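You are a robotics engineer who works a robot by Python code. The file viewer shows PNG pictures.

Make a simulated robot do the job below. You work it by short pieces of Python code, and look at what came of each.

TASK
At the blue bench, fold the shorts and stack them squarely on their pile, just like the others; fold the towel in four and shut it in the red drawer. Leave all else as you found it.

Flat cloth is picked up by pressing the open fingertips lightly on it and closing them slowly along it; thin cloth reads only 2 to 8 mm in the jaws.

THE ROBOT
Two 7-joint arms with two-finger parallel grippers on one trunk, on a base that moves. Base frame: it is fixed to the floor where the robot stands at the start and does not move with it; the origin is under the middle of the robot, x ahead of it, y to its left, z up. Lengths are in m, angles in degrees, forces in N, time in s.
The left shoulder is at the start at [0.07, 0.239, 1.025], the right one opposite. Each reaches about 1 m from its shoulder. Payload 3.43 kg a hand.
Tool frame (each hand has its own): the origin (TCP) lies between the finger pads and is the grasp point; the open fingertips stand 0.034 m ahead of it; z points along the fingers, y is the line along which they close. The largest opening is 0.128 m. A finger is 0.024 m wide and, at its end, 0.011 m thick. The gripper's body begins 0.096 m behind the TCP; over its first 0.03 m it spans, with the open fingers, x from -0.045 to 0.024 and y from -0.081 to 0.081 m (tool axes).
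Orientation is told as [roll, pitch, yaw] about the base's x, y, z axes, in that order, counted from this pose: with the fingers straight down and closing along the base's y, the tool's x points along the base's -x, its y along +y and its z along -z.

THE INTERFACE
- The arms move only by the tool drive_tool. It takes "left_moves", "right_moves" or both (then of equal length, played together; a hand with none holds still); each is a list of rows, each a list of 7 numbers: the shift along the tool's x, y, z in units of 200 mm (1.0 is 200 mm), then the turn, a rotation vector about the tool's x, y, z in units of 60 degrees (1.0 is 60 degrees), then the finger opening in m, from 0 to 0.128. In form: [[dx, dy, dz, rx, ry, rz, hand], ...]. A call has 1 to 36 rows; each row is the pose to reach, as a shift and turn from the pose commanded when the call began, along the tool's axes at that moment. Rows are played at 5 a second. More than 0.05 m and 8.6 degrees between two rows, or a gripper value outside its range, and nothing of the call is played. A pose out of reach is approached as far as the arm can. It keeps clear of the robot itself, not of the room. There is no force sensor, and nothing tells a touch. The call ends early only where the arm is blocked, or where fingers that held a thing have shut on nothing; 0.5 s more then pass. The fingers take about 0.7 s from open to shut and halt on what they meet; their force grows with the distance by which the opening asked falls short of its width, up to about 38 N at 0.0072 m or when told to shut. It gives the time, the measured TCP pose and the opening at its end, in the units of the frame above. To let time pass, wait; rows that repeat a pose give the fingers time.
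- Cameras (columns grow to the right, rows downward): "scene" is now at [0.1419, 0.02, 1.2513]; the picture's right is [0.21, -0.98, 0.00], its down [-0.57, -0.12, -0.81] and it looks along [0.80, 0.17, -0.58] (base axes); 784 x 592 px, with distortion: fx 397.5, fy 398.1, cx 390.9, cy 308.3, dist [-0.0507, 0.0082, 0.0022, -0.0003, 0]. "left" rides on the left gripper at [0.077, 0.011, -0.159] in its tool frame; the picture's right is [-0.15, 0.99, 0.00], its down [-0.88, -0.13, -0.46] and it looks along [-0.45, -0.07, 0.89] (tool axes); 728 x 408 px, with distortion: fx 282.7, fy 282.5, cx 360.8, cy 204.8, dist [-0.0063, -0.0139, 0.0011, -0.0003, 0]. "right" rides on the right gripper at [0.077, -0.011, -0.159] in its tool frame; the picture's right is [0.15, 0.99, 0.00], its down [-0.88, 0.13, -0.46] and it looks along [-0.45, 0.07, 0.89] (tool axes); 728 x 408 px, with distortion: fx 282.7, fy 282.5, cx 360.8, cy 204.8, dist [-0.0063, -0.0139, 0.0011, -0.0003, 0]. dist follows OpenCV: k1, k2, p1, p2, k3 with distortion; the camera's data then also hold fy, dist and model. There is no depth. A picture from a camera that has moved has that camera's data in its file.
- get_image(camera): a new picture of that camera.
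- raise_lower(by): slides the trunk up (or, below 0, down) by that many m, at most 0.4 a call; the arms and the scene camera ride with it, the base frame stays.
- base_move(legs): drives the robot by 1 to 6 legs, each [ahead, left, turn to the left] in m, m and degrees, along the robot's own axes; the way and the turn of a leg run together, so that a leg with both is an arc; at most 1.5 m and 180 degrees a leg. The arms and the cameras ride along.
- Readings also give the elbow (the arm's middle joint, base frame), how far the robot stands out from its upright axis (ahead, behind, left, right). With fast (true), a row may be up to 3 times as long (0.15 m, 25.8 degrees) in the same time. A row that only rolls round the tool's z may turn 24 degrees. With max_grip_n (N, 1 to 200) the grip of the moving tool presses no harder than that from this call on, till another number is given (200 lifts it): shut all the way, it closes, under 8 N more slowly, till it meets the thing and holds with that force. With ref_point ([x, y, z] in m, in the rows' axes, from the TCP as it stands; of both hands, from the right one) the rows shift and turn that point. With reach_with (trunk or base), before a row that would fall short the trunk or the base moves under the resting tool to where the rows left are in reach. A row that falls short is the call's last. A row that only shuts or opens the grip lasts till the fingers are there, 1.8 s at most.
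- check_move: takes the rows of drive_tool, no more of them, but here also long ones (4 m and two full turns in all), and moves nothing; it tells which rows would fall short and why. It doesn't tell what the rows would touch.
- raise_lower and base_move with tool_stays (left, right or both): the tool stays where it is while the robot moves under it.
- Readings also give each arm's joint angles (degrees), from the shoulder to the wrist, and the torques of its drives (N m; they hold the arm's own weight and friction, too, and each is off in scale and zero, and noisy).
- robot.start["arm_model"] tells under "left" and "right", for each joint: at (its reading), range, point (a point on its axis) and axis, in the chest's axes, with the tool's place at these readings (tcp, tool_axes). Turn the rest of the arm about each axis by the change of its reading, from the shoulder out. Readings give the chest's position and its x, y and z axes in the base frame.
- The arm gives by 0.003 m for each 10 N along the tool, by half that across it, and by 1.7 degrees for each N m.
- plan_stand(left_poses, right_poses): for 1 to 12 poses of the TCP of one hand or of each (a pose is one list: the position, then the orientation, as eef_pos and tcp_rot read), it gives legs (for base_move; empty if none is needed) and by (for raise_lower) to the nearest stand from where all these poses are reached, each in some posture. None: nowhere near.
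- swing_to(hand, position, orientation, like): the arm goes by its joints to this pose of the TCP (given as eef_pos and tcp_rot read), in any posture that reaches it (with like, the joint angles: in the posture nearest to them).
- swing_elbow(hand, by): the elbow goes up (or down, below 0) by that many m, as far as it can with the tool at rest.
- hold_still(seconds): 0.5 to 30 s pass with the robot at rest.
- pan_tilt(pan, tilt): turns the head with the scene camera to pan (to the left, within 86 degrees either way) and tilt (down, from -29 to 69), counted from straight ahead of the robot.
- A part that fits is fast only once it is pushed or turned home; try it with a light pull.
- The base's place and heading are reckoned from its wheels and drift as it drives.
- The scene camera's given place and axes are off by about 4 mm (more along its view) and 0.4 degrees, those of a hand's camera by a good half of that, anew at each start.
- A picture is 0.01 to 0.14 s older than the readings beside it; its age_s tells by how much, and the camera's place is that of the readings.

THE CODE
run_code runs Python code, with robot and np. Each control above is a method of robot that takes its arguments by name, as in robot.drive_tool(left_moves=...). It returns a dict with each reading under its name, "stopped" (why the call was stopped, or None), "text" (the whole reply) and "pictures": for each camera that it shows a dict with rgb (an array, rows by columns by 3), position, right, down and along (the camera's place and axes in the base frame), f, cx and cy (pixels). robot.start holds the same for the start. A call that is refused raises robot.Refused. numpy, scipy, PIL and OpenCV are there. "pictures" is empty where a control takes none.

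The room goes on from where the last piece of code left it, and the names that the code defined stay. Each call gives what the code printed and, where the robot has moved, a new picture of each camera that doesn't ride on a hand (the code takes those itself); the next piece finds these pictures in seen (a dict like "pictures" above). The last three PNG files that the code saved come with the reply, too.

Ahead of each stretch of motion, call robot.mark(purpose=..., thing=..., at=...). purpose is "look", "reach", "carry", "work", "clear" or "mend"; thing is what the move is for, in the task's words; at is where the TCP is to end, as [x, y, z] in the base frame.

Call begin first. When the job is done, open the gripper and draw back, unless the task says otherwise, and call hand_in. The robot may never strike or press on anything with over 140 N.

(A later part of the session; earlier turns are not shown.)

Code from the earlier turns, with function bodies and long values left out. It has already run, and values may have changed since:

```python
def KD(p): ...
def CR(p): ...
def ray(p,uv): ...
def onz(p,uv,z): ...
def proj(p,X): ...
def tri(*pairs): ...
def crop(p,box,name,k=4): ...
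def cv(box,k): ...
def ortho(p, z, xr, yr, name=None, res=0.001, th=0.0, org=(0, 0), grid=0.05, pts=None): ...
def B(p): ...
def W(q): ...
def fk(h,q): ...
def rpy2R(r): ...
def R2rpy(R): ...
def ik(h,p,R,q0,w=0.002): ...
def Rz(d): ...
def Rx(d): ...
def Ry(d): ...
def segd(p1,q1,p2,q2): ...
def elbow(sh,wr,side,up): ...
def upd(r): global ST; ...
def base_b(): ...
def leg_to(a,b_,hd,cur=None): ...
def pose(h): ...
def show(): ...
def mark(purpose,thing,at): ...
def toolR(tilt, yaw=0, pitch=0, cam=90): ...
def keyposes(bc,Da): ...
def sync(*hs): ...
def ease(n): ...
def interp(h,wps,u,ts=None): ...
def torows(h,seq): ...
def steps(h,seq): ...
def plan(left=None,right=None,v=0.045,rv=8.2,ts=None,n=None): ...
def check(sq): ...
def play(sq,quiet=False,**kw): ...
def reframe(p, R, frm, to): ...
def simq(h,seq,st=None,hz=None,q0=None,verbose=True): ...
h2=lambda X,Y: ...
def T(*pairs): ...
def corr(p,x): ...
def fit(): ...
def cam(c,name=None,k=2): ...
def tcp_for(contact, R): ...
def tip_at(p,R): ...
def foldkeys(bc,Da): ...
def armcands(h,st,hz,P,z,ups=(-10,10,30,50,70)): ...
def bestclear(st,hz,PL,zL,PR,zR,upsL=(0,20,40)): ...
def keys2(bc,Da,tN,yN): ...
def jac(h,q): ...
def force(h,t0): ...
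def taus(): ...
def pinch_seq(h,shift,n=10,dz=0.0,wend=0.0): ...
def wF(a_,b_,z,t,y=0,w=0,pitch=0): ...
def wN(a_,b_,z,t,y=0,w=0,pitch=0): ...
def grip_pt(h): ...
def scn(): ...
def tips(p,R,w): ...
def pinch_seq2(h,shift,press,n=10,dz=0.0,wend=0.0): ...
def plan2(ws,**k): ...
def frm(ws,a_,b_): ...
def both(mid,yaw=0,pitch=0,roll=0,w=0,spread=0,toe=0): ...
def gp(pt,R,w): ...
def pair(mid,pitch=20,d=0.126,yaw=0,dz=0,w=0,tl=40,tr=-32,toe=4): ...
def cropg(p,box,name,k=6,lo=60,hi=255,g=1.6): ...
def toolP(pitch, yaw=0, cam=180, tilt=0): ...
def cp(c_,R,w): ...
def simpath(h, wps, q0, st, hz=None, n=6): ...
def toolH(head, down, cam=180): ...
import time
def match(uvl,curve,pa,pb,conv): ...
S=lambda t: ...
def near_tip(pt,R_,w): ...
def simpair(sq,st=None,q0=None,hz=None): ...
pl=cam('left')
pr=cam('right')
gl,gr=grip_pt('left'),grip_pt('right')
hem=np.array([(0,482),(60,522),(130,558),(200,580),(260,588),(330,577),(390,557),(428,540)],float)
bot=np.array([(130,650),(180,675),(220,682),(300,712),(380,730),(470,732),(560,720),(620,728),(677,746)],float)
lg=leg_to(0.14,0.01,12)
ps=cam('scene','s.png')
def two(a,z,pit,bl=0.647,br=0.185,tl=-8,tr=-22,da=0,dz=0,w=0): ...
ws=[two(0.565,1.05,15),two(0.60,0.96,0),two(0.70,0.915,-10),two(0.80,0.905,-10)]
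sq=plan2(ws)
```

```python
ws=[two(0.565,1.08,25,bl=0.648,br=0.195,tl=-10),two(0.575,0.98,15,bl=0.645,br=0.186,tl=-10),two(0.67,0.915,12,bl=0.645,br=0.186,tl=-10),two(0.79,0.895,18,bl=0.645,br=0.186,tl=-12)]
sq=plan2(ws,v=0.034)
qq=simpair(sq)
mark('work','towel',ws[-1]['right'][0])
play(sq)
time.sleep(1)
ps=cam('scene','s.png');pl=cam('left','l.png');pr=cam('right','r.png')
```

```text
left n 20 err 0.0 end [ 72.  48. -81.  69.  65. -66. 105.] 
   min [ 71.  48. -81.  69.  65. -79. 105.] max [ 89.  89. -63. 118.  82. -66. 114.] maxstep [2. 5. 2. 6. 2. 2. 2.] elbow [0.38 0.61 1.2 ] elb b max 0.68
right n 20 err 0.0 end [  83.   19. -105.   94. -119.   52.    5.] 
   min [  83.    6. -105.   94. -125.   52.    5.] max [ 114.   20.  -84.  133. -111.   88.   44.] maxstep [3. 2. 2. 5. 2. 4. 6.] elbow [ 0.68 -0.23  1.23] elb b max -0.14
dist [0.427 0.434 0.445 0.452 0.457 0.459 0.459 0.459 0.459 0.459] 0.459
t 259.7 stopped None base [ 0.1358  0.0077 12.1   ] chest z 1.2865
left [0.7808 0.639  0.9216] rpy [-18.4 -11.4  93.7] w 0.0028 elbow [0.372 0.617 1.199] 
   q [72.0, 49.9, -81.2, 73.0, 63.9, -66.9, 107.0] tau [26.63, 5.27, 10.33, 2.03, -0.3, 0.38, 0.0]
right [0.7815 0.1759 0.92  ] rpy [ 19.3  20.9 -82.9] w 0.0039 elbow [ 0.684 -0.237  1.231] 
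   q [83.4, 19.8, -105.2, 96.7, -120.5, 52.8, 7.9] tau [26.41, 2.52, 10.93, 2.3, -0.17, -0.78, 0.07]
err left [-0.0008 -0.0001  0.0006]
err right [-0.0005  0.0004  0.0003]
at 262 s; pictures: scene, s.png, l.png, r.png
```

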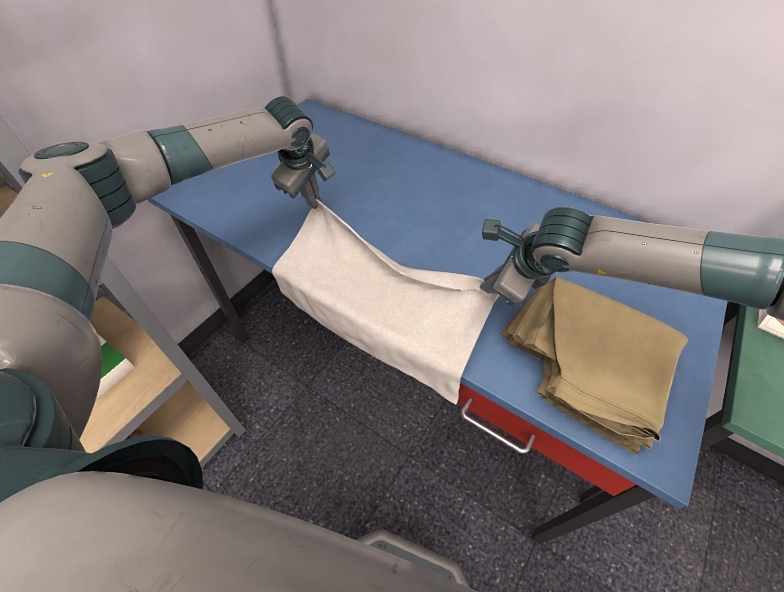

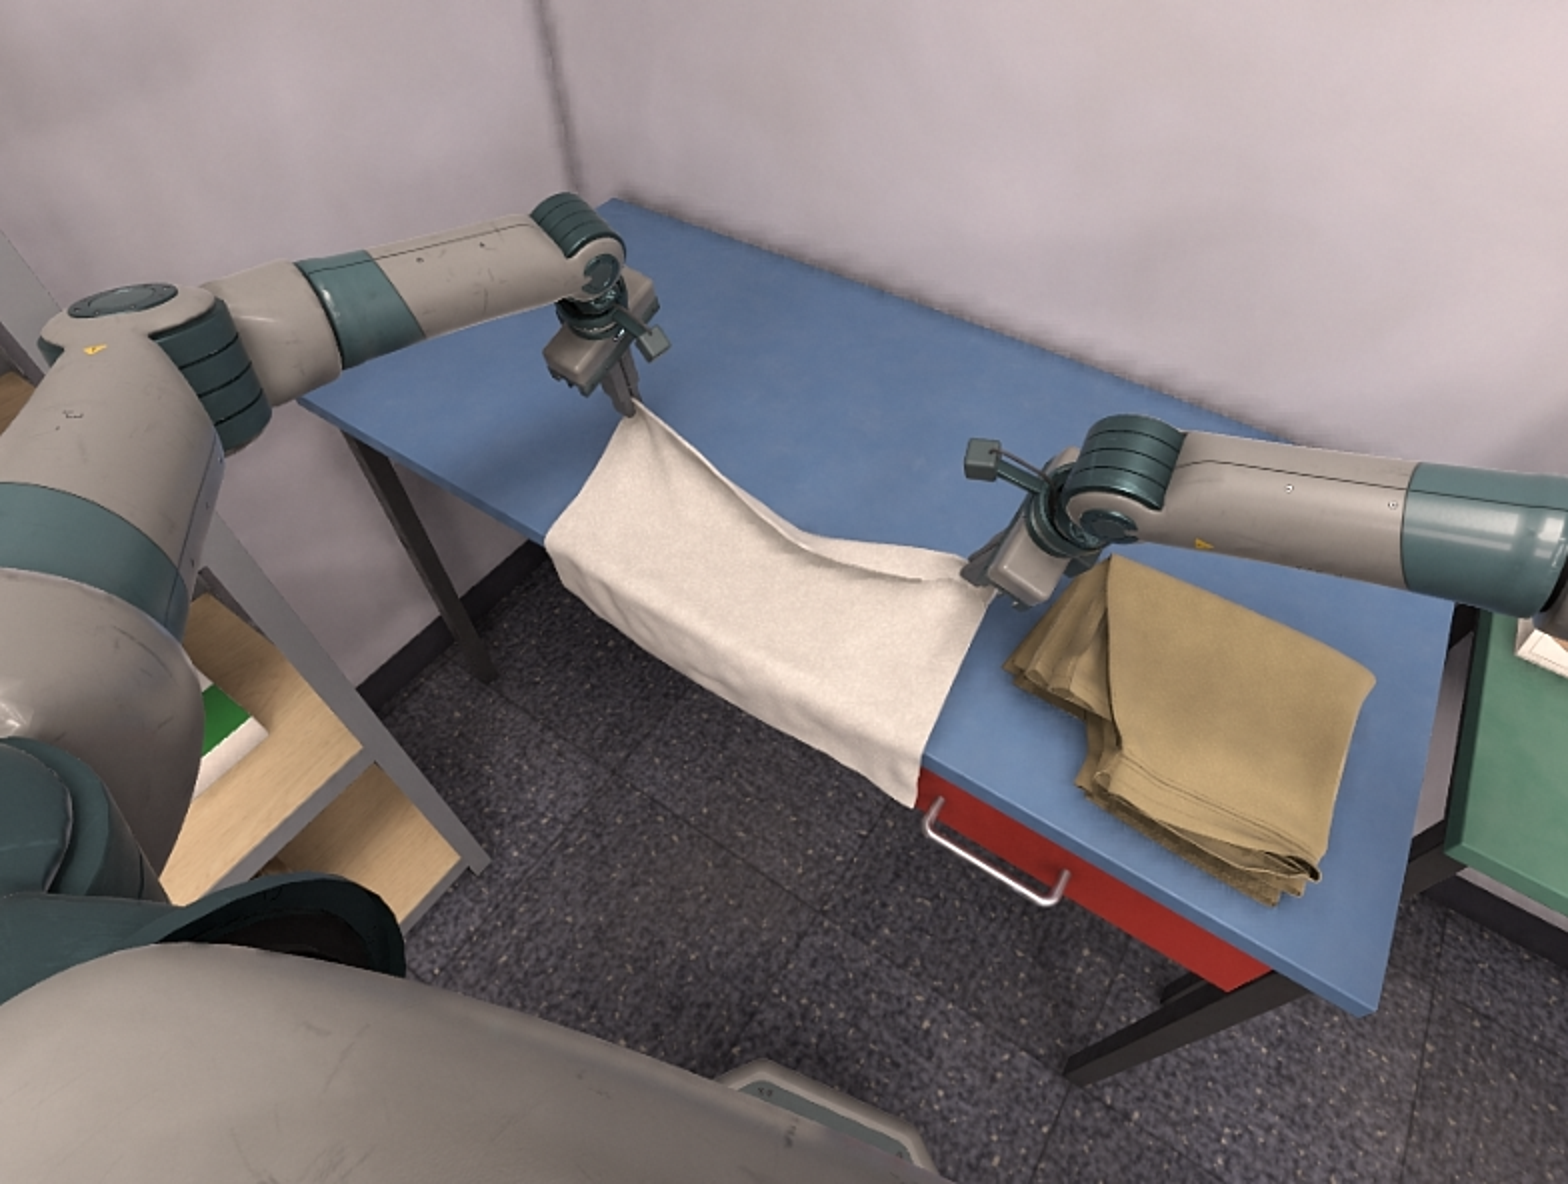

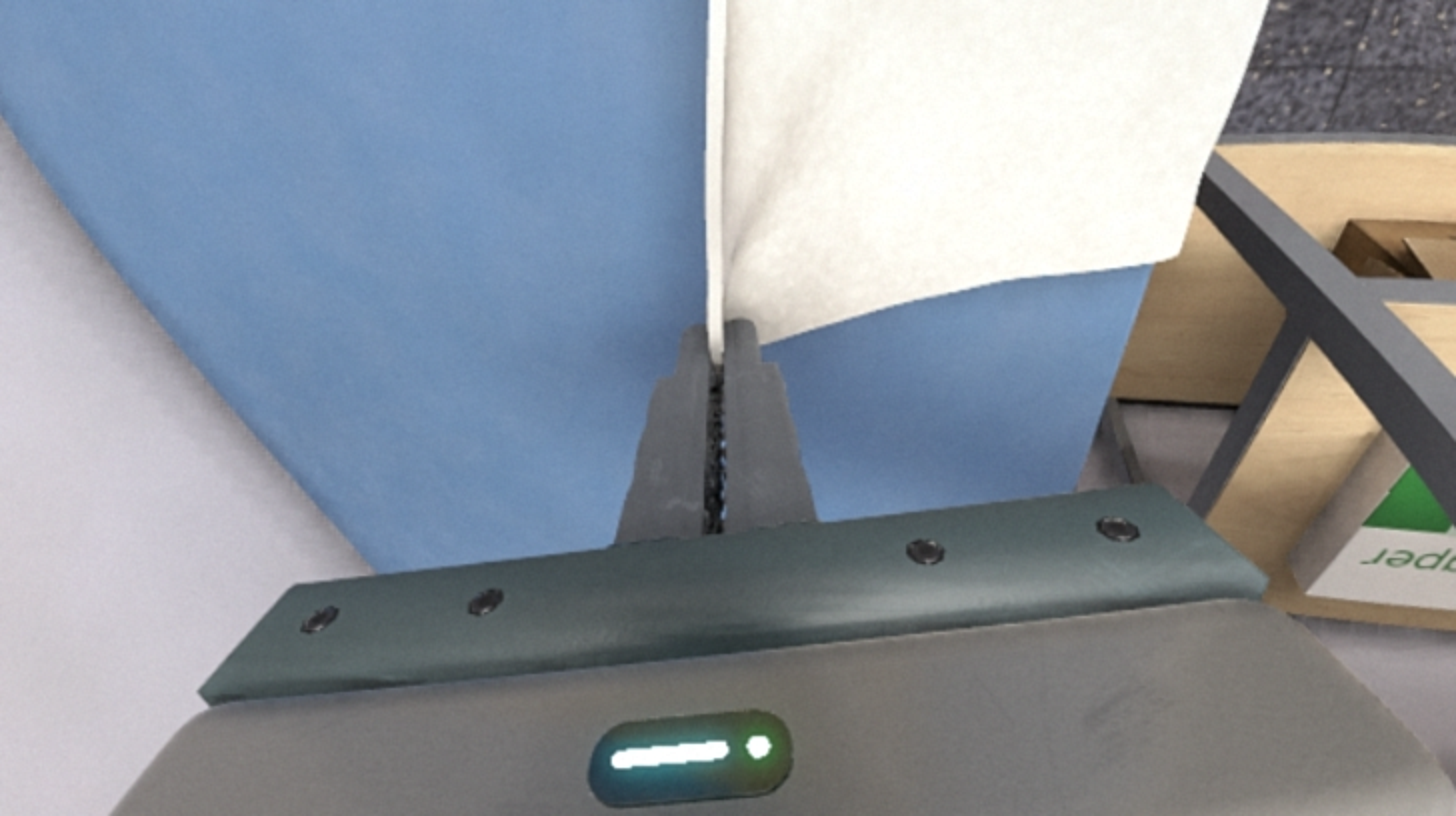

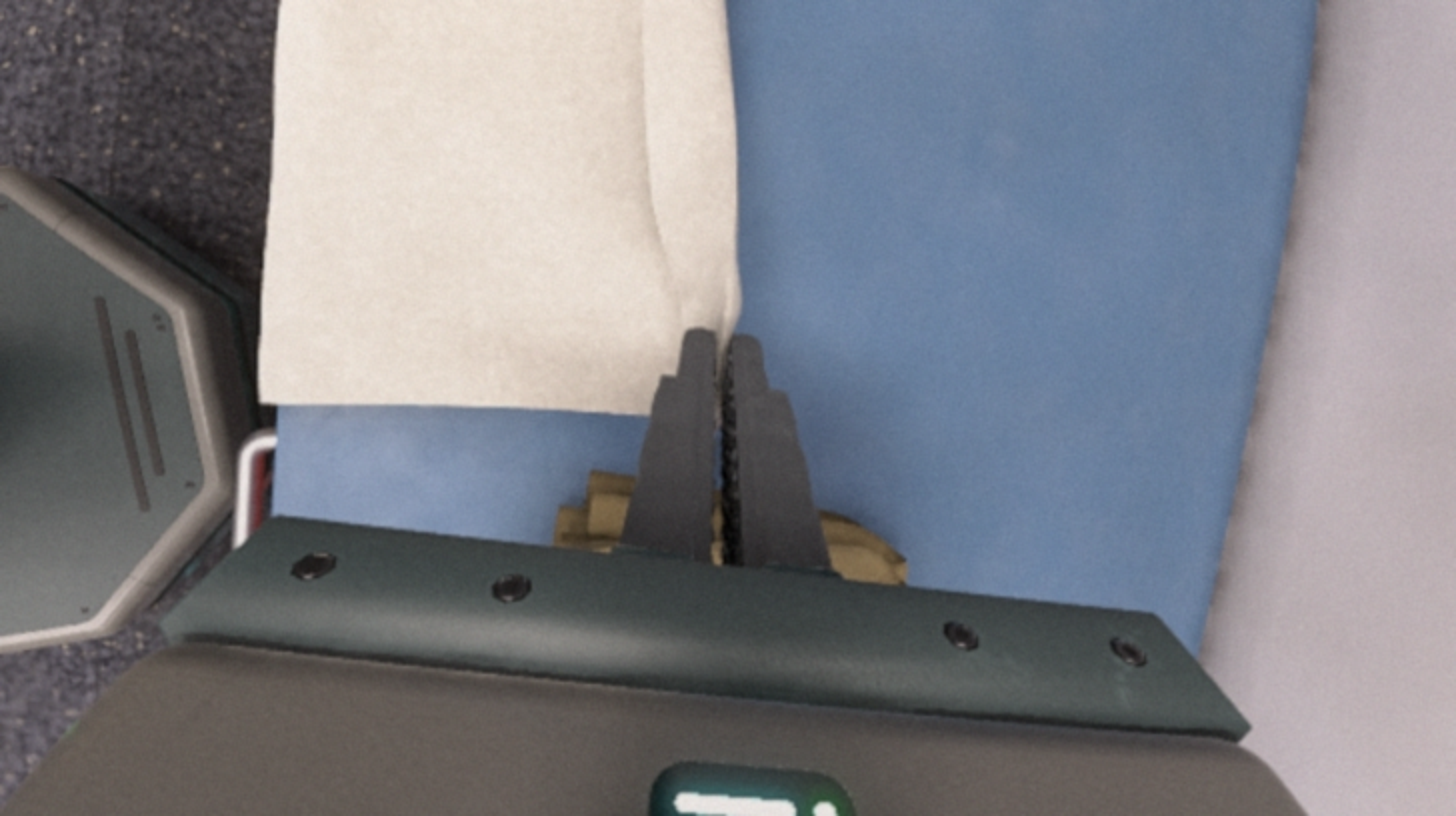

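```python
def ona(p,uv,a):
    o=B(p['position']);d=B(onz(p,uv,0.0))-o;return o+d*(a-o[0])/d[0]
for nm,uv in [('R',(913,808)),('R2',(820,750)),('M',(700,686)),('L2',(620,630)),('L',(565,584))]:print(nm,[ona(ps,h2(*uv),a).round(3) for a in (0.612,0.622)])
print('ends at edge',B(onz(pr,h2(275,404),0.803)).round(3),B(onz(pl,h2(1150,265),0.803)).round(3))
crop(ps,(250,180,530,420),'a.png',5)
```

```text
R [array([0.612, 0.135, 0.723]), array([0.622, 0.137, 0.702])]
R2 [array([0.612, 0.249, 0.727]), array([0.622, 0.255, 0.706])]
M [array([0.612, 0.414, 0.707]), array([0.622, 0.424, 0.685])]
L2 [array([0.612, 0.534, 0.725]), array([0.622, 0.547, 0.703])]
L [array([0.612, 0.616, 0.755]), array([0.622, 0.632, 0.735])]
ends at edge [0.634 0.145 0.803] [0.635 0.653 0.803]
at 262 s; pictures: a.png
```

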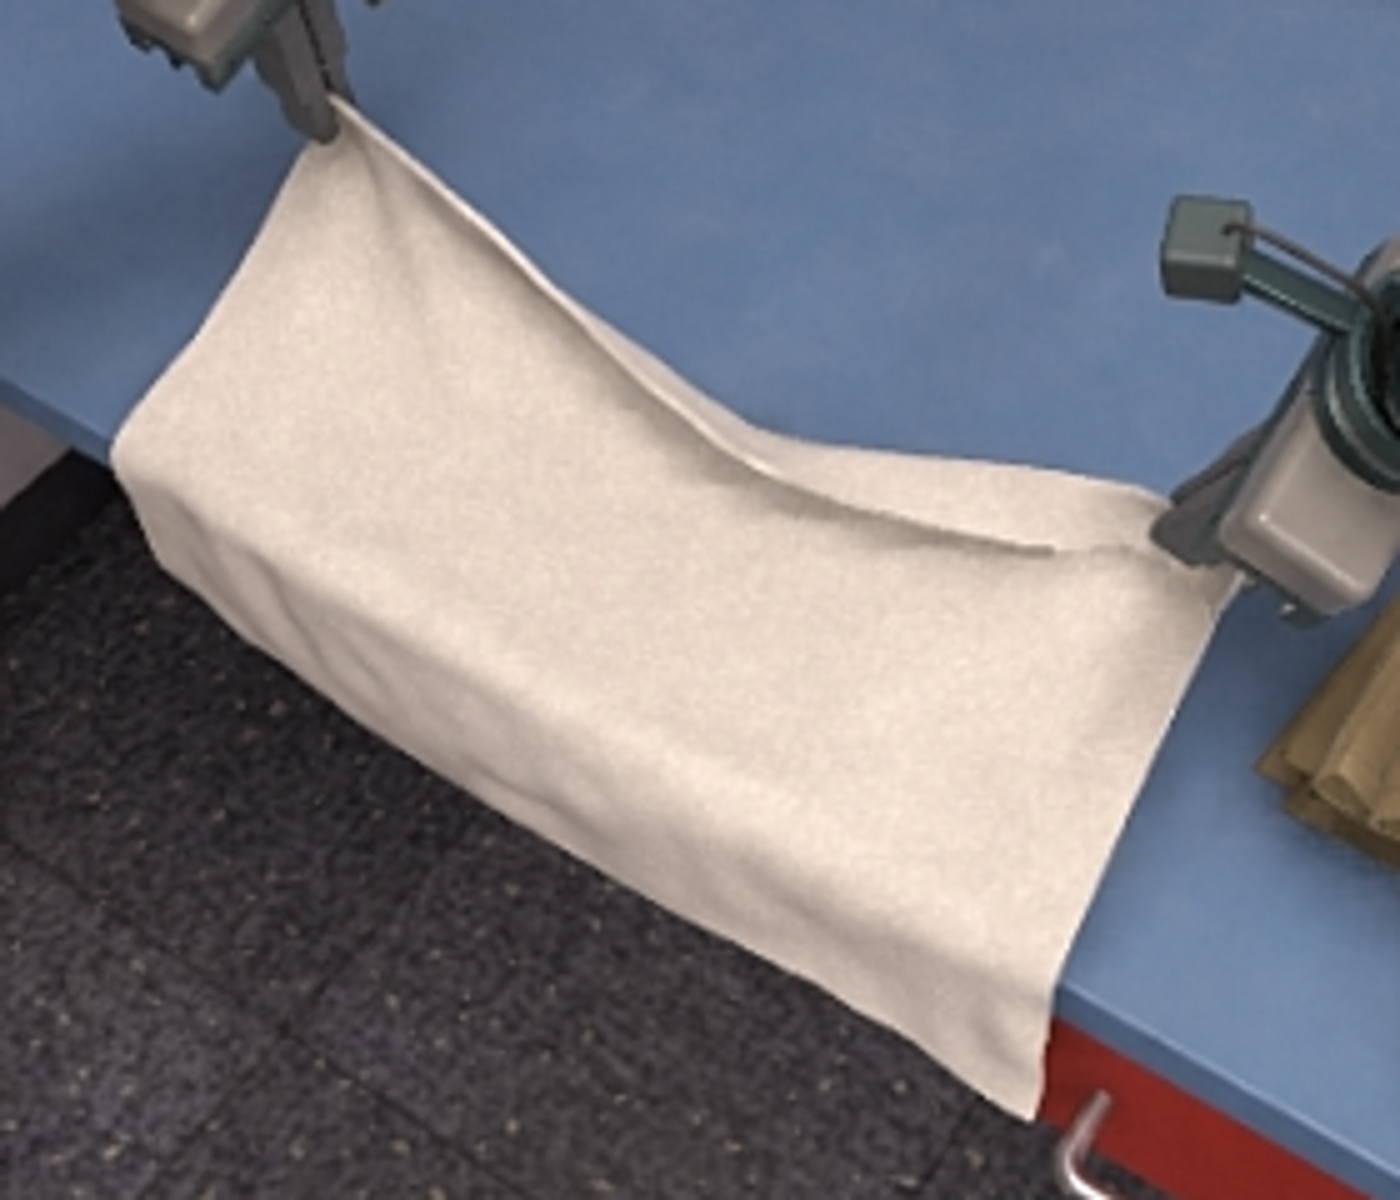

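```python
kw=dict(bl=0.648,br=0.181)
ws=[two(0.850,0.878,24,tl=-10,**kw)]
sq=plan2(ws,n=6)
qq=simpair(sq)
mark('work','towel',ws[-1]['right'][0])
play(sq)
time.sleep(0.5)
ps=cam('scene');pl=cam('left','l.png');pr=cam('right','r.png')
crop(ps,(250,170,550,420),'a.png',5)
```

```text
left n 6 err 0.0 end [ 70.  42. -79.  55.  67. -57.  98.] 
   min [ 70.  42. -81.  55.  65. -65.  98.] max [ 72.  48. -79.  68.  67. -57. 105.] maxstep [0. 2. 1. 4. 1. 2. 2.] elbow [0.41 0.58 1.18] elb b max 0.61
right n 6 err 0.0 end [  81.   18. -106.   85. -123.   47.    1.] 
   min [  81.   18. -106.   85. -123.   47.    1.] max [  83.   19. -105.   93. -119.   51.    5.] maxstep [0. 0. 0. 2. 1. 1. 1.] elbow [ 0.67 -0.23  1.22] elb b max -0.23
dist [0.46  0.463 0.466] 0.467
t 263.4 stopped None base [ 0.1358  0.0077 12.1   ] chest z 1.2865
left [0.8376 0.6432 0.903 ] rpy [-24.4  -9.1  94.2] w 0.0028 elbow [0.406 0.59  1.179] 
   q [69.9, 43.6, -78.1, 60.3, 64.7, -58.1, 100.9] tau [28.35, 5.57, 8.84, 2.02, -0.38, 0.81, 0.03]
right [0.8393 0.1721 0.9015] rpy [ 25.9  20.  -80.5] w 0.0039 elbow [ 0.682 -0.232  1.216] 
   q [81.3, 19.1, -105.7, 88.7, -125.5, 48.7, 3.6] tau [27.11, 3.45, 11.12, 2.87, -0.31, -0.78, 0.1]
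err left [-0.0011  0.0001 -0.0002]
err right [-0.0001  0.0016 -0.0002]
at 265 s; pictures: scene, l.png, r.png, a.png
```

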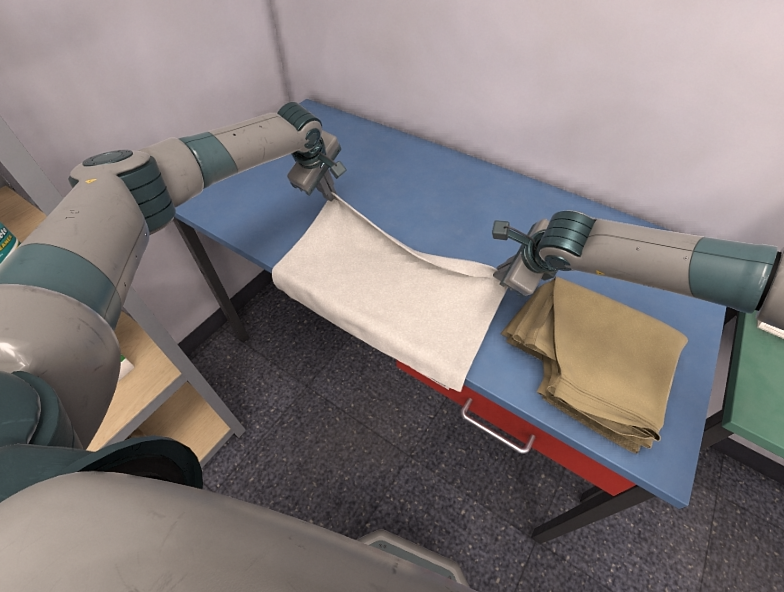

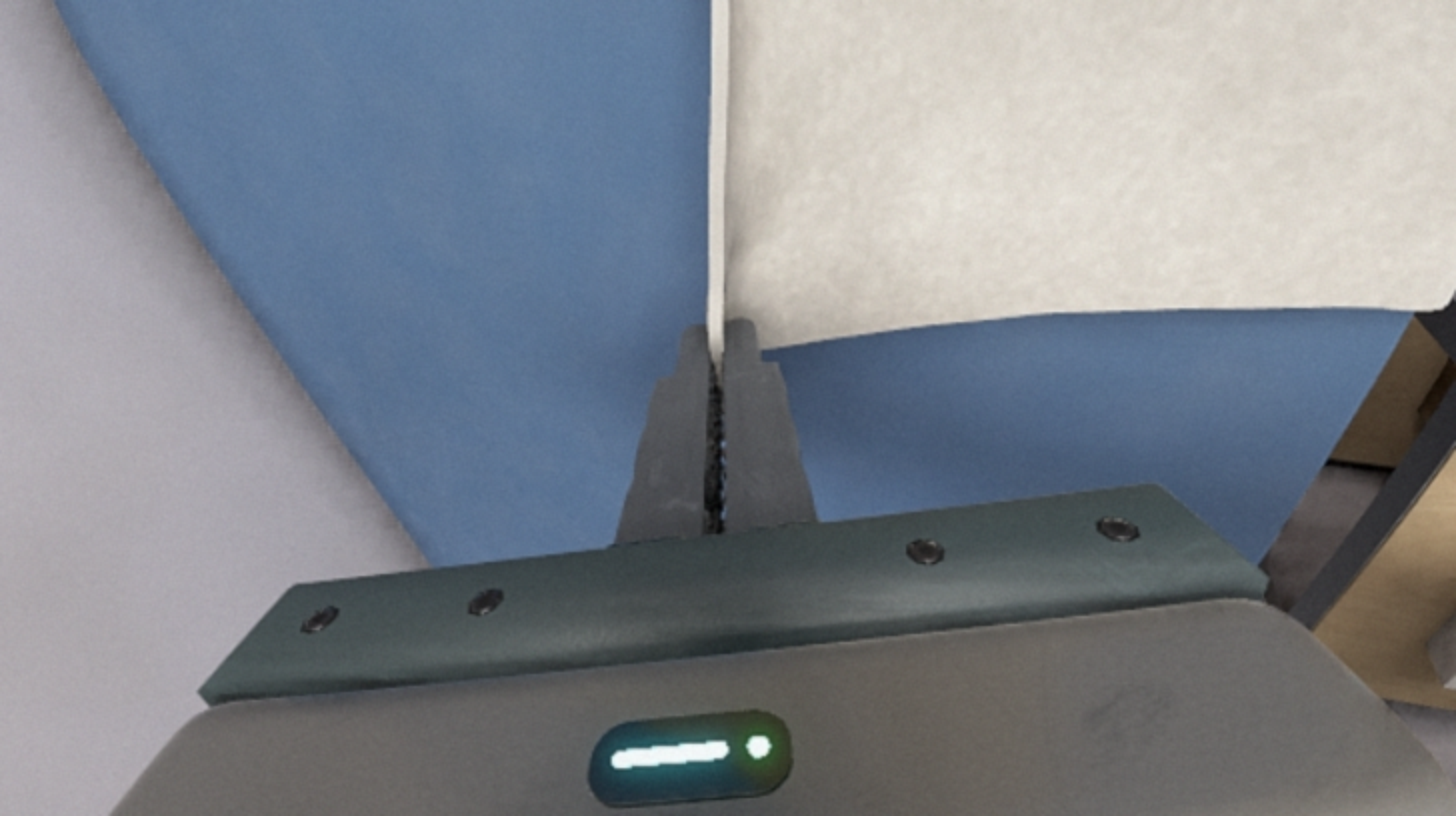

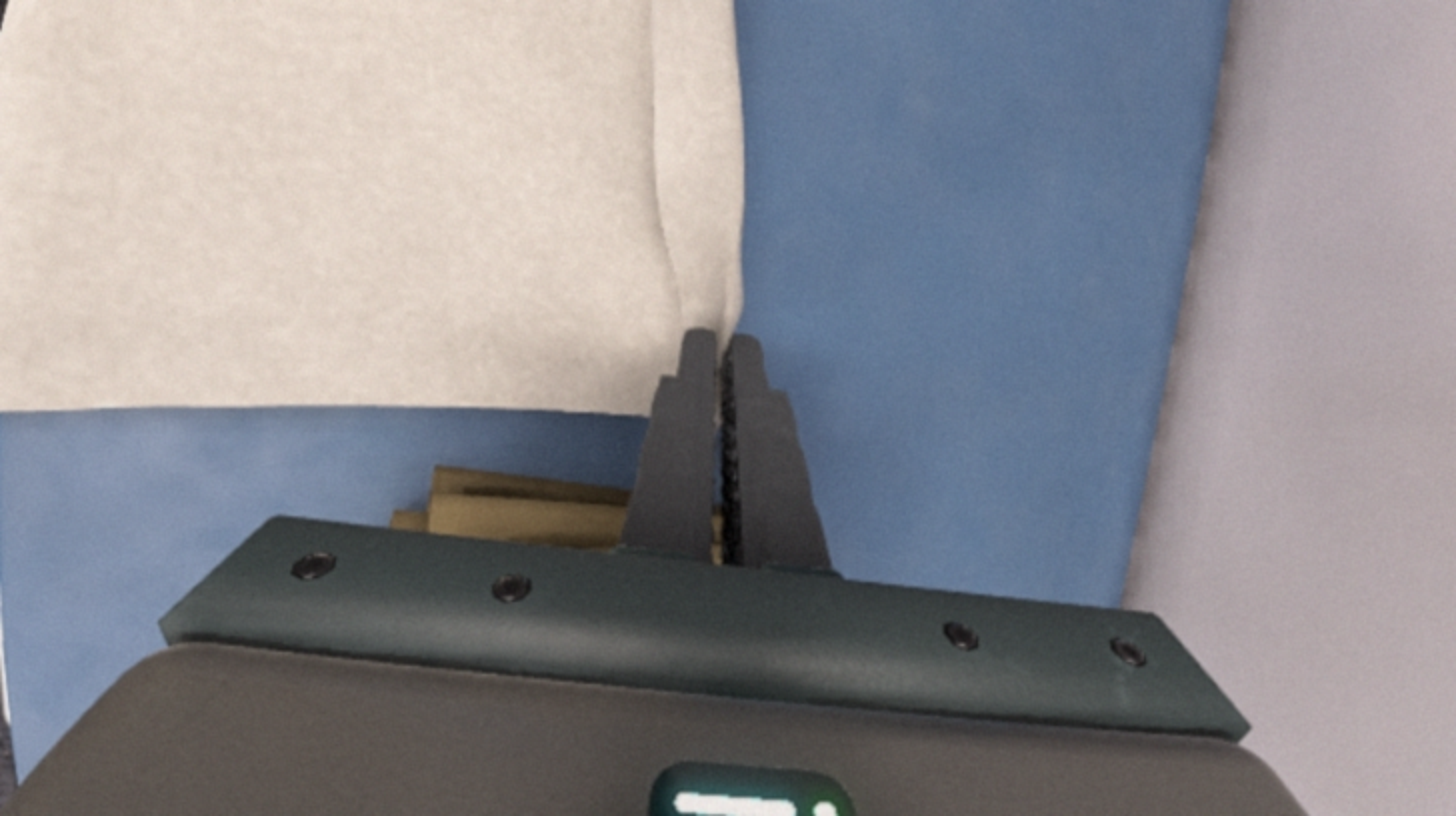

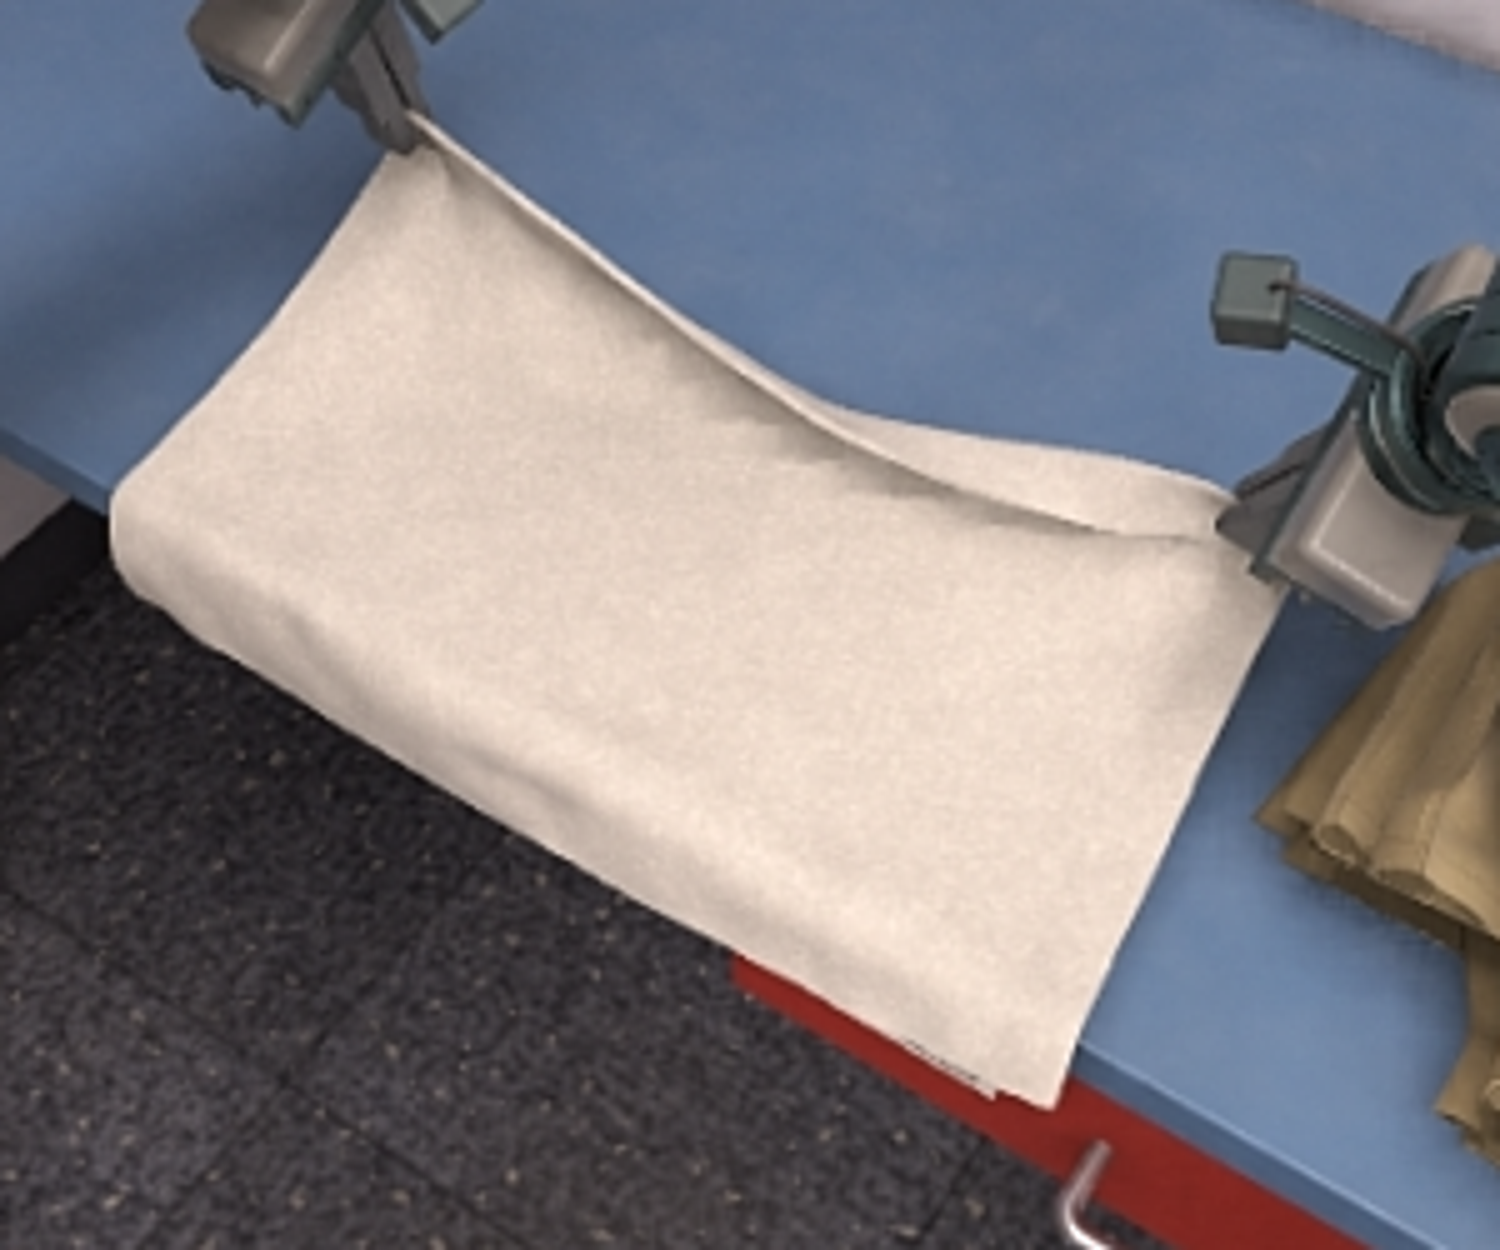

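```python
def onb(p,uv,b_):
    o=B(p['position']);d=B(onz(p,uv,0.0))-o;return o+d*(b_-o[1])/d[1]
S_=cv((250,170),5)
print('R corner',[onb(ps,S_(1055,1108),b_).round(3) for b_ in (0.138,0.142,0.146)],'edge',B(onz(ps,S_(1080,1040),0.803)).round(3),B(onz(ps,S_(110,505),0.803)).round(3))
for nm,uv in [('R',(1055,1108)),('R2',(735,953)),('M',(500,822)),('L2',(220,652)),('L',(140,597))]:print(nm,[ona(ps,S_(*uv),a).round(3) for a in (0.605,0.612,0.62)])
for uv in [(0,410),(300,405),(500,408)]:print(B(onz(pr,h2(*uv),0.804)).round(3))
for uv in [(1410,311),(1200,309),(1050,313)]:print(B(onz(pl,h2(*uv),0.804)).round(3))
```

```text
R corner [array([0.631, 0.138, 0.745]), array([0.65 , 0.142, 0.708]), array([0.669, 0.146, 0.67 ])] edge [0.632 0.138 0.803] [0.622 0.645 0.803]
R [array([0.605, 0.133, 0.796]), array([0.612, 0.134, 0.782]), array([0.62 , 0.136, 0.767])]
R2 [array([0.605, 0.279, 0.77 ]), array([0.612, 0.283, 0.755]), array([0.62 , 0.288, 0.739])]
M [array([0.605, 0.403, 0.761]), array([0.612, 0.41 , 0.747]), array([0.62 , 0.418, 0.73 ])]
L2 [array([0.605, 0.57 , 0.763]), array([0.612, 0.58 , 0.748]), array([0.62 , 0.592, 0.732])]
L [array([0.605, 0.62 , 0.769]), array([0.612, 0.631, 0.755]), array([0.62 , 0.644, 0.738])]
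[0.637 0.137 0.804]
[0.719 0.146 0.804]
[0.788 0.151 0.804]
[0.636 0.651 0.804]
[0.695 0.656 0.804]
[0.742 0.661 0.804]
at 265 s; pictures: none, as the robot has not moved
```

```python
def tw(al,zl,pl_,ar,zr,pr_,bl=0.646,br=0.176,tl=-10,tr=-18,w=0):
    return {'left':gp([al,bl,zl],toolR(tl,0,pl_,cam=90),w),'right':gp([ar,br,zr],toolR(tr,0,pr_,cam=-90),w)}
ws=[tw(0.867,0.882,25,0.852,0.882,20,bl=0.648,br=0.179,tr=-22),tw(0.81,0.926,28,0.803,0.913,5,tr=-19),tw(0.735,0.932,35,0.74,0.918,-15,tr=-15),tw(0.675,0.91,45,0.688,0.902,-28,tr=-11)]
sq=plan2(ws,ts=[0.2,0.47,0.74,1],n=15)
qq=simpair(sq)
mark('work','towel',[0.64,0.176,0.85])
play(sq)
time.sleep(0.5)
ps=cam('scene');pl=cam('left','l.png');pr=cam('right','r.png')
crop(ps,(230,170,550,420),'a.png',5)
```

```text
left n 15 err 0.0 end [ 52.  75. -75. 105.  35. -38. 138.] 
   min [ 52.  39. -78.  51.  35. -59.  96.] max [ 71.  75. -75. 105.  67. -38. 138.] maxstep [4. 5. 0. 9. 5. 4. 5.] elbow [0.18 0.68 1.21] elb b max 0.68
right n 15 err 0.0 end [ 78.  11. -95.  68. -67.  79. -23.] 
   min [  78.   11. -106.   68. -122.   47.  -23.] max [ 84.  18. -95.  85. -67.  79.   0.] maxstep [1. 1. 2. 3. 8. 4. 4.] elbow [ 0.67 -0.17  1.2 ] elb b max -0.17
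dist [0.467 0.469 0.47  0.47  0.47  0.47  0.47  0.47 ] 0.47
t 268.1 stopped None base [ 0.1358  0.0077 12.1   ] chest z 1.286
left [0.6554 0.641  0.9303] rpy [-45.4  -7.   97. ] w 0.0028 elbow [0.178 0.678 1.209] 
   q [51.4, 75.8, -74.0, 107.3, 34.3, -38.9, 138.7] tau [15.1, 14.62, 10.14, 2.28, -0.4, 0.5, -0.11]
right [0.7009 0.1722 0.9261] rpy [-28.5   9.8 -95. ] w 0.0039 elbow [ 0.679 -0.182  1.205] 
   q [79.5, 12.4, -96.6, 71.8, -66.6, 77.1, -21.1] tau [28.77, 2.47, 9.76, 3.11, 0.83, -0.39, 0.13]
err left [-0.0001 -0.0002  0.0008]
err right [ 0.      0.0015 -0.0002]
at 269 s; pictures: scene, l.png, r.png, a.png
```

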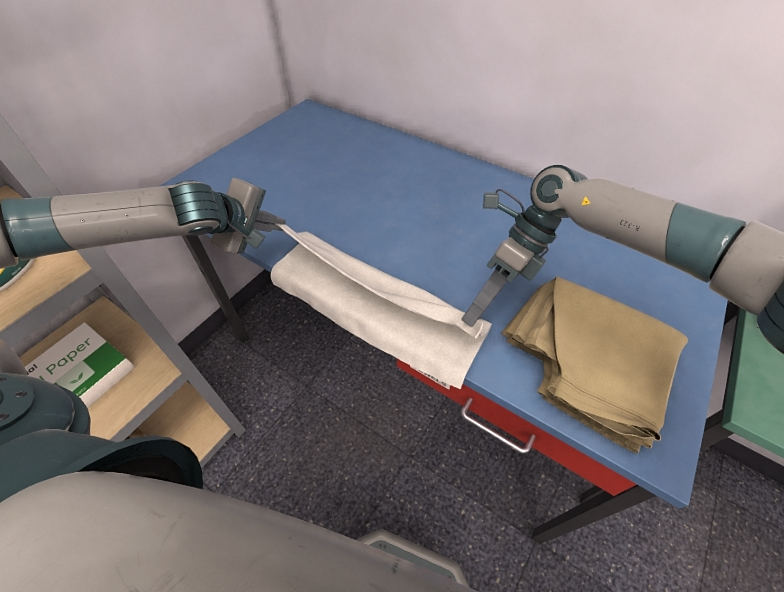

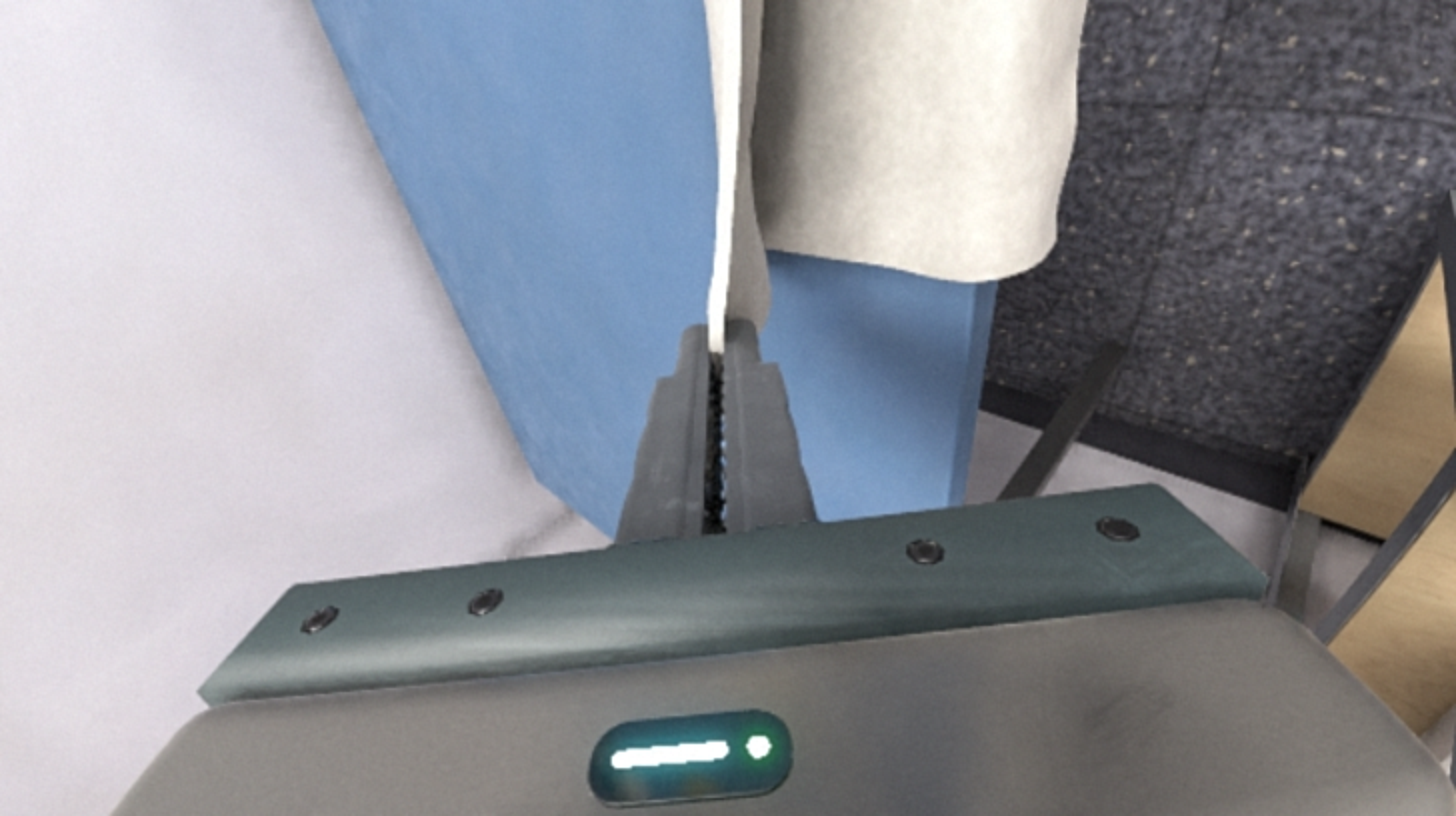

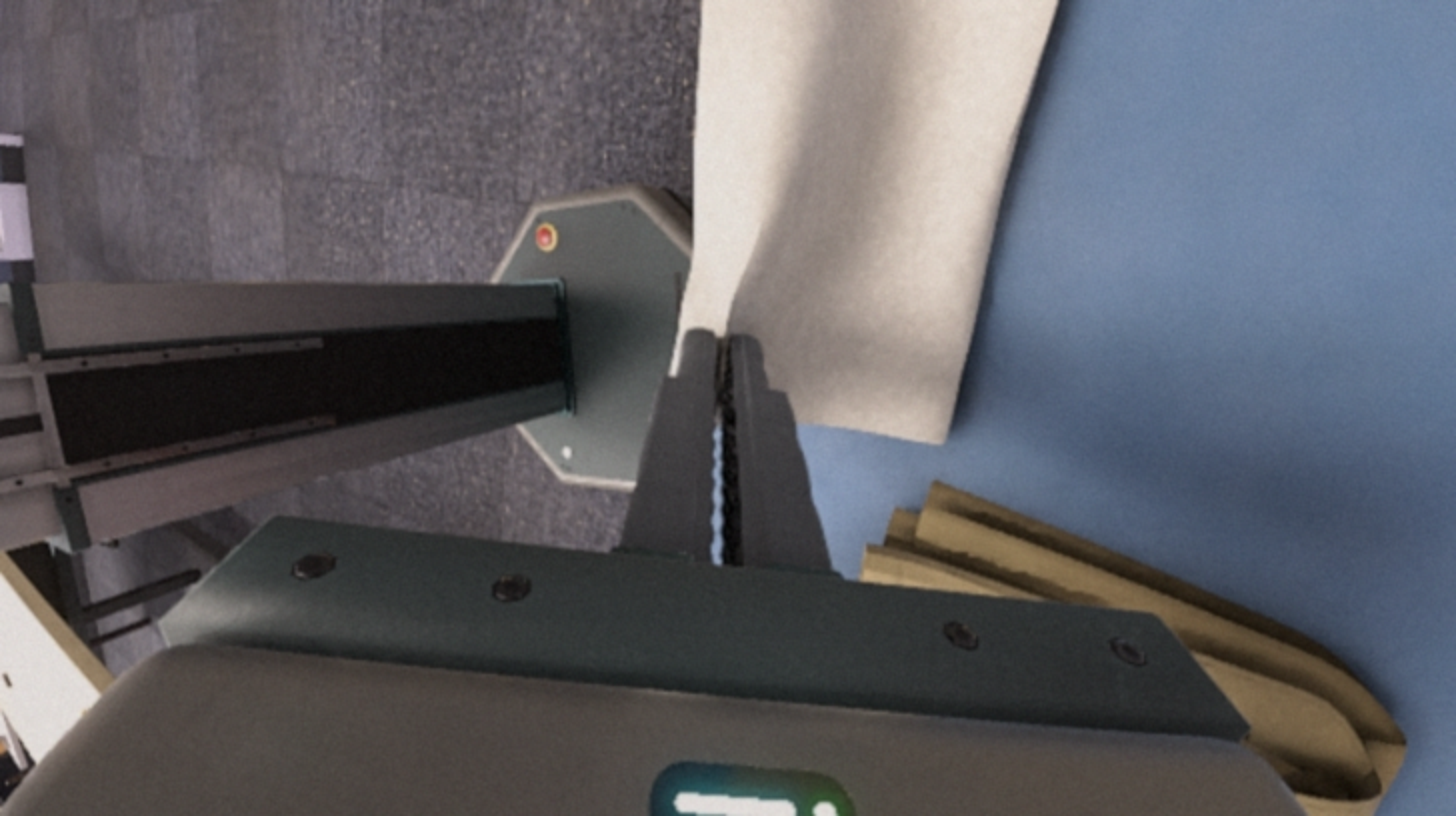

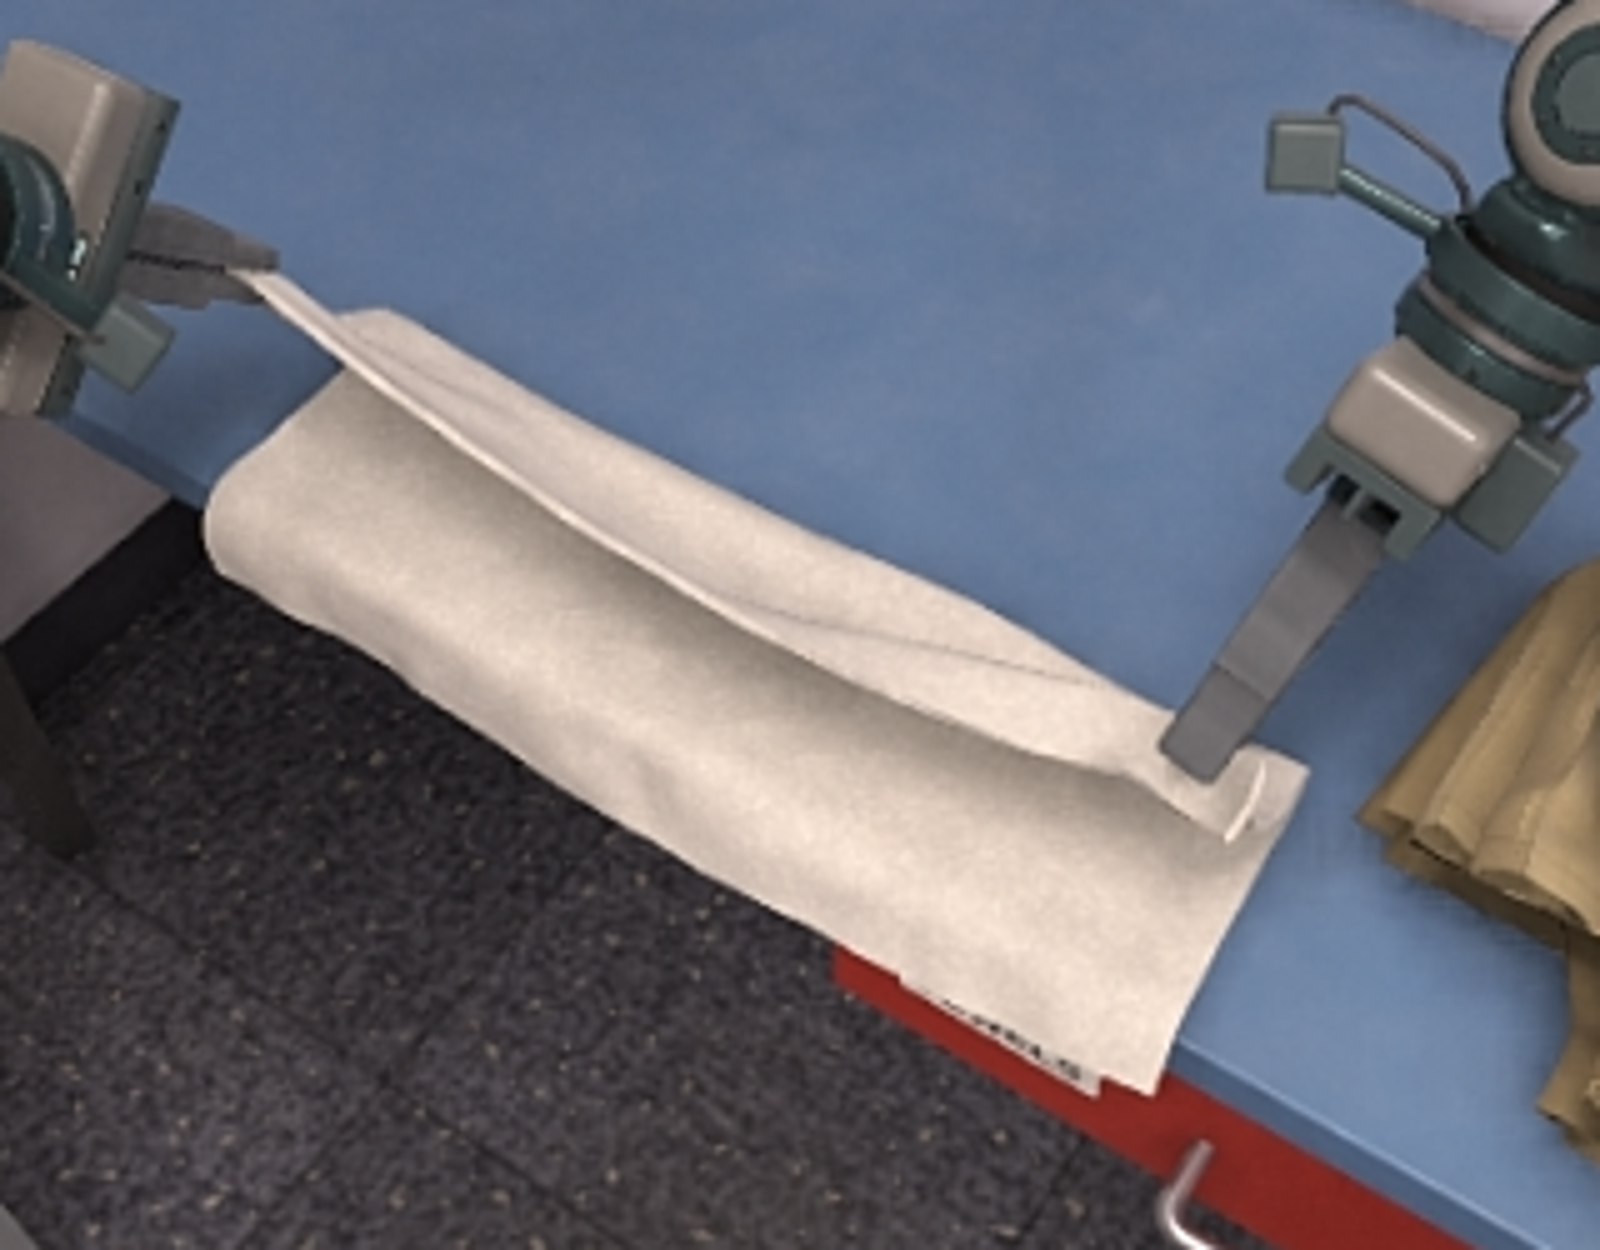

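```python
S_=cv((230,170),5)
print('L corner',T((ps,S_(218,572)),(pl,h2(1056,243))))
print('R corner',[onb(ps,S_(1152,1095),b_).round(3) for b_ in (0.134,0.136,0.138)])
print('fold R',T((ps,S_(1308,772)),(pr,h2(943,442))))
print('fold L',B(onz(ps,S_(385,310),0.815)).round(3),'fold M',B(onz(ps,S_(850,545),0.815)).round(3))
print('L edge',[B(onz(pl,h2(*uv),0.804)).round(3) for uv in [(770,250),(870,264),(975,282)]])
tip=S_(1232,840);print('c1',[B(onz(ps,tip,z)).round(3) for z in (0.885,0.895,0.905)],grip_pt('right'))
bt=np.array([(218,572),(290,615),(380,665),(480,735),(600,812),(700,870)],float)
for uv in [(1078,130),(1084,10)]:print(match(h2(*uv),bt,pl,ps,S_))
```

```text
L corner (array([0.6155, 0.65  , 0.7565]), [0.0002, 0.0002])
R corner [array([0.597, 0.134, 0.819]), array([0.606, 0.136, 0.801]), array([0.615, 0.138, 0.783])]
fold R (array([0.7645, 0.1495, 0.8172]), [0.0009, 0.0009])
fold L [0.76  0.657 0.815] fold M [0.762 0.378 0.815]
L edge [array([0.742, 0.657, 0.804]), array([0.68 , 0.653, 0.804]), array([0.63 , 0.652, 0.804])]
c1 [array([0.669, 0.151, 0.885]), array([0.662, 0.149, 0.895]), array([0.656, 0.148, 0.905])] [0.688  0.1775 0.9019]
(array([0.6151, 0.603 , 0.7581]), [0.0002, 0.0002])
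(array([0.6269, 0.5642, 0.7373]), [0.0001, 0.0001])
at 269 s; pictures: none, as the robot has not moved
```

```python
ws=[tw(0.79,0.93,35,0.775,0.917,-5,tr=-16),tw(0.893,0.88,30,0.853,0.878,15,bl=0.647,br=0.178,tr=-20)]
sq=plan2(ws,ts=[0.5,1],n=10)
qq=simpair(sq);print(steps('right',sq['right']))
mark('mend','towel',ws[-1]['left'][0])
play(sq,quiet=True)
ws=[tw(0.82,0.927,32,0.803,0.913,0,tr=-18),tw(0.745,0.934,38,0.745,0.918,-15,tr=-15),tw(0.675,0.905,48,0.688,0.898,-28,tr=-11)]
sq=plan2(ws,ts=[0.35,0.68,1],n=11)
mark('work','towel',[0.64,0.176,0.85])
play(sq)
time.sleep(0.5)
ps=cam('scene');pl=cam('left','l.png');pr=cam('right','r.png')
crop(ps,(230,170,550,420),'a.png',5)
```

```text
left n 10 err 0.0 end [ 69.  37. -76.  48.  66. -50.  95.] 
   min [ 53.  37. -76.  48.  38. -53.  95.] max [ 69.  74. -74. 104.  66. -39. 135.] maxstep [4. 6. 0. 9. 5. 4. 6.] elbow [0.43 0.55 1.17] elb b max 0.67
right n 10 err 0.0 end [  82.   16. -104.   78. -105.   50.  -12.] 
   min [  80.   11. -104.   69. -105.   50.  -23.] max [ 84.  16. -97.  78. -67.  77. -12.] maxstep [1. 1. 1. 2. 6. 4. 2.] elbow [ 0.68 -0.21  1.22] elb b max -0.18
dist [0.47  0.471 0.47  0.47  0.471] 0.471
(np.float64(0.022595429489956534), np.float64(6.722871949641865))
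t 274.2 stopped None base [ 0.1358  0.0077 12.1   ] chest z 1.2855
left [0.6538 0.6405 0.9231] rpy [-48.4  -6.6  97.4] w 0.0028 elbow [0.173 0.678 1.207] 
   q [49.9, 76.2, -75.2, 107.5, 26.8, -35.6, 145.5] tau [14.67, 13.74, 11.44, 3.13, -0.47, 0.54, 0.04]
right [0.7004 0.172  0.9218] rpy [-28.2   9.7 -95.1] w 0.0039 elbow [ 0.68  -0.18   1.208] 
   q [80.2, 12.2, -98.5, 71.9, -65.6, 75.7, -21.3] tau [28.77, 2.62, 9.57, 2.96, 0.95, -0.32, 0.11]
err left [-0.0007 -0.0006 -0.0004]
err right [-0.0005  0.0013 -0.0005]
at 274 s; pictures: scene, l.png, r.png, a.png
```

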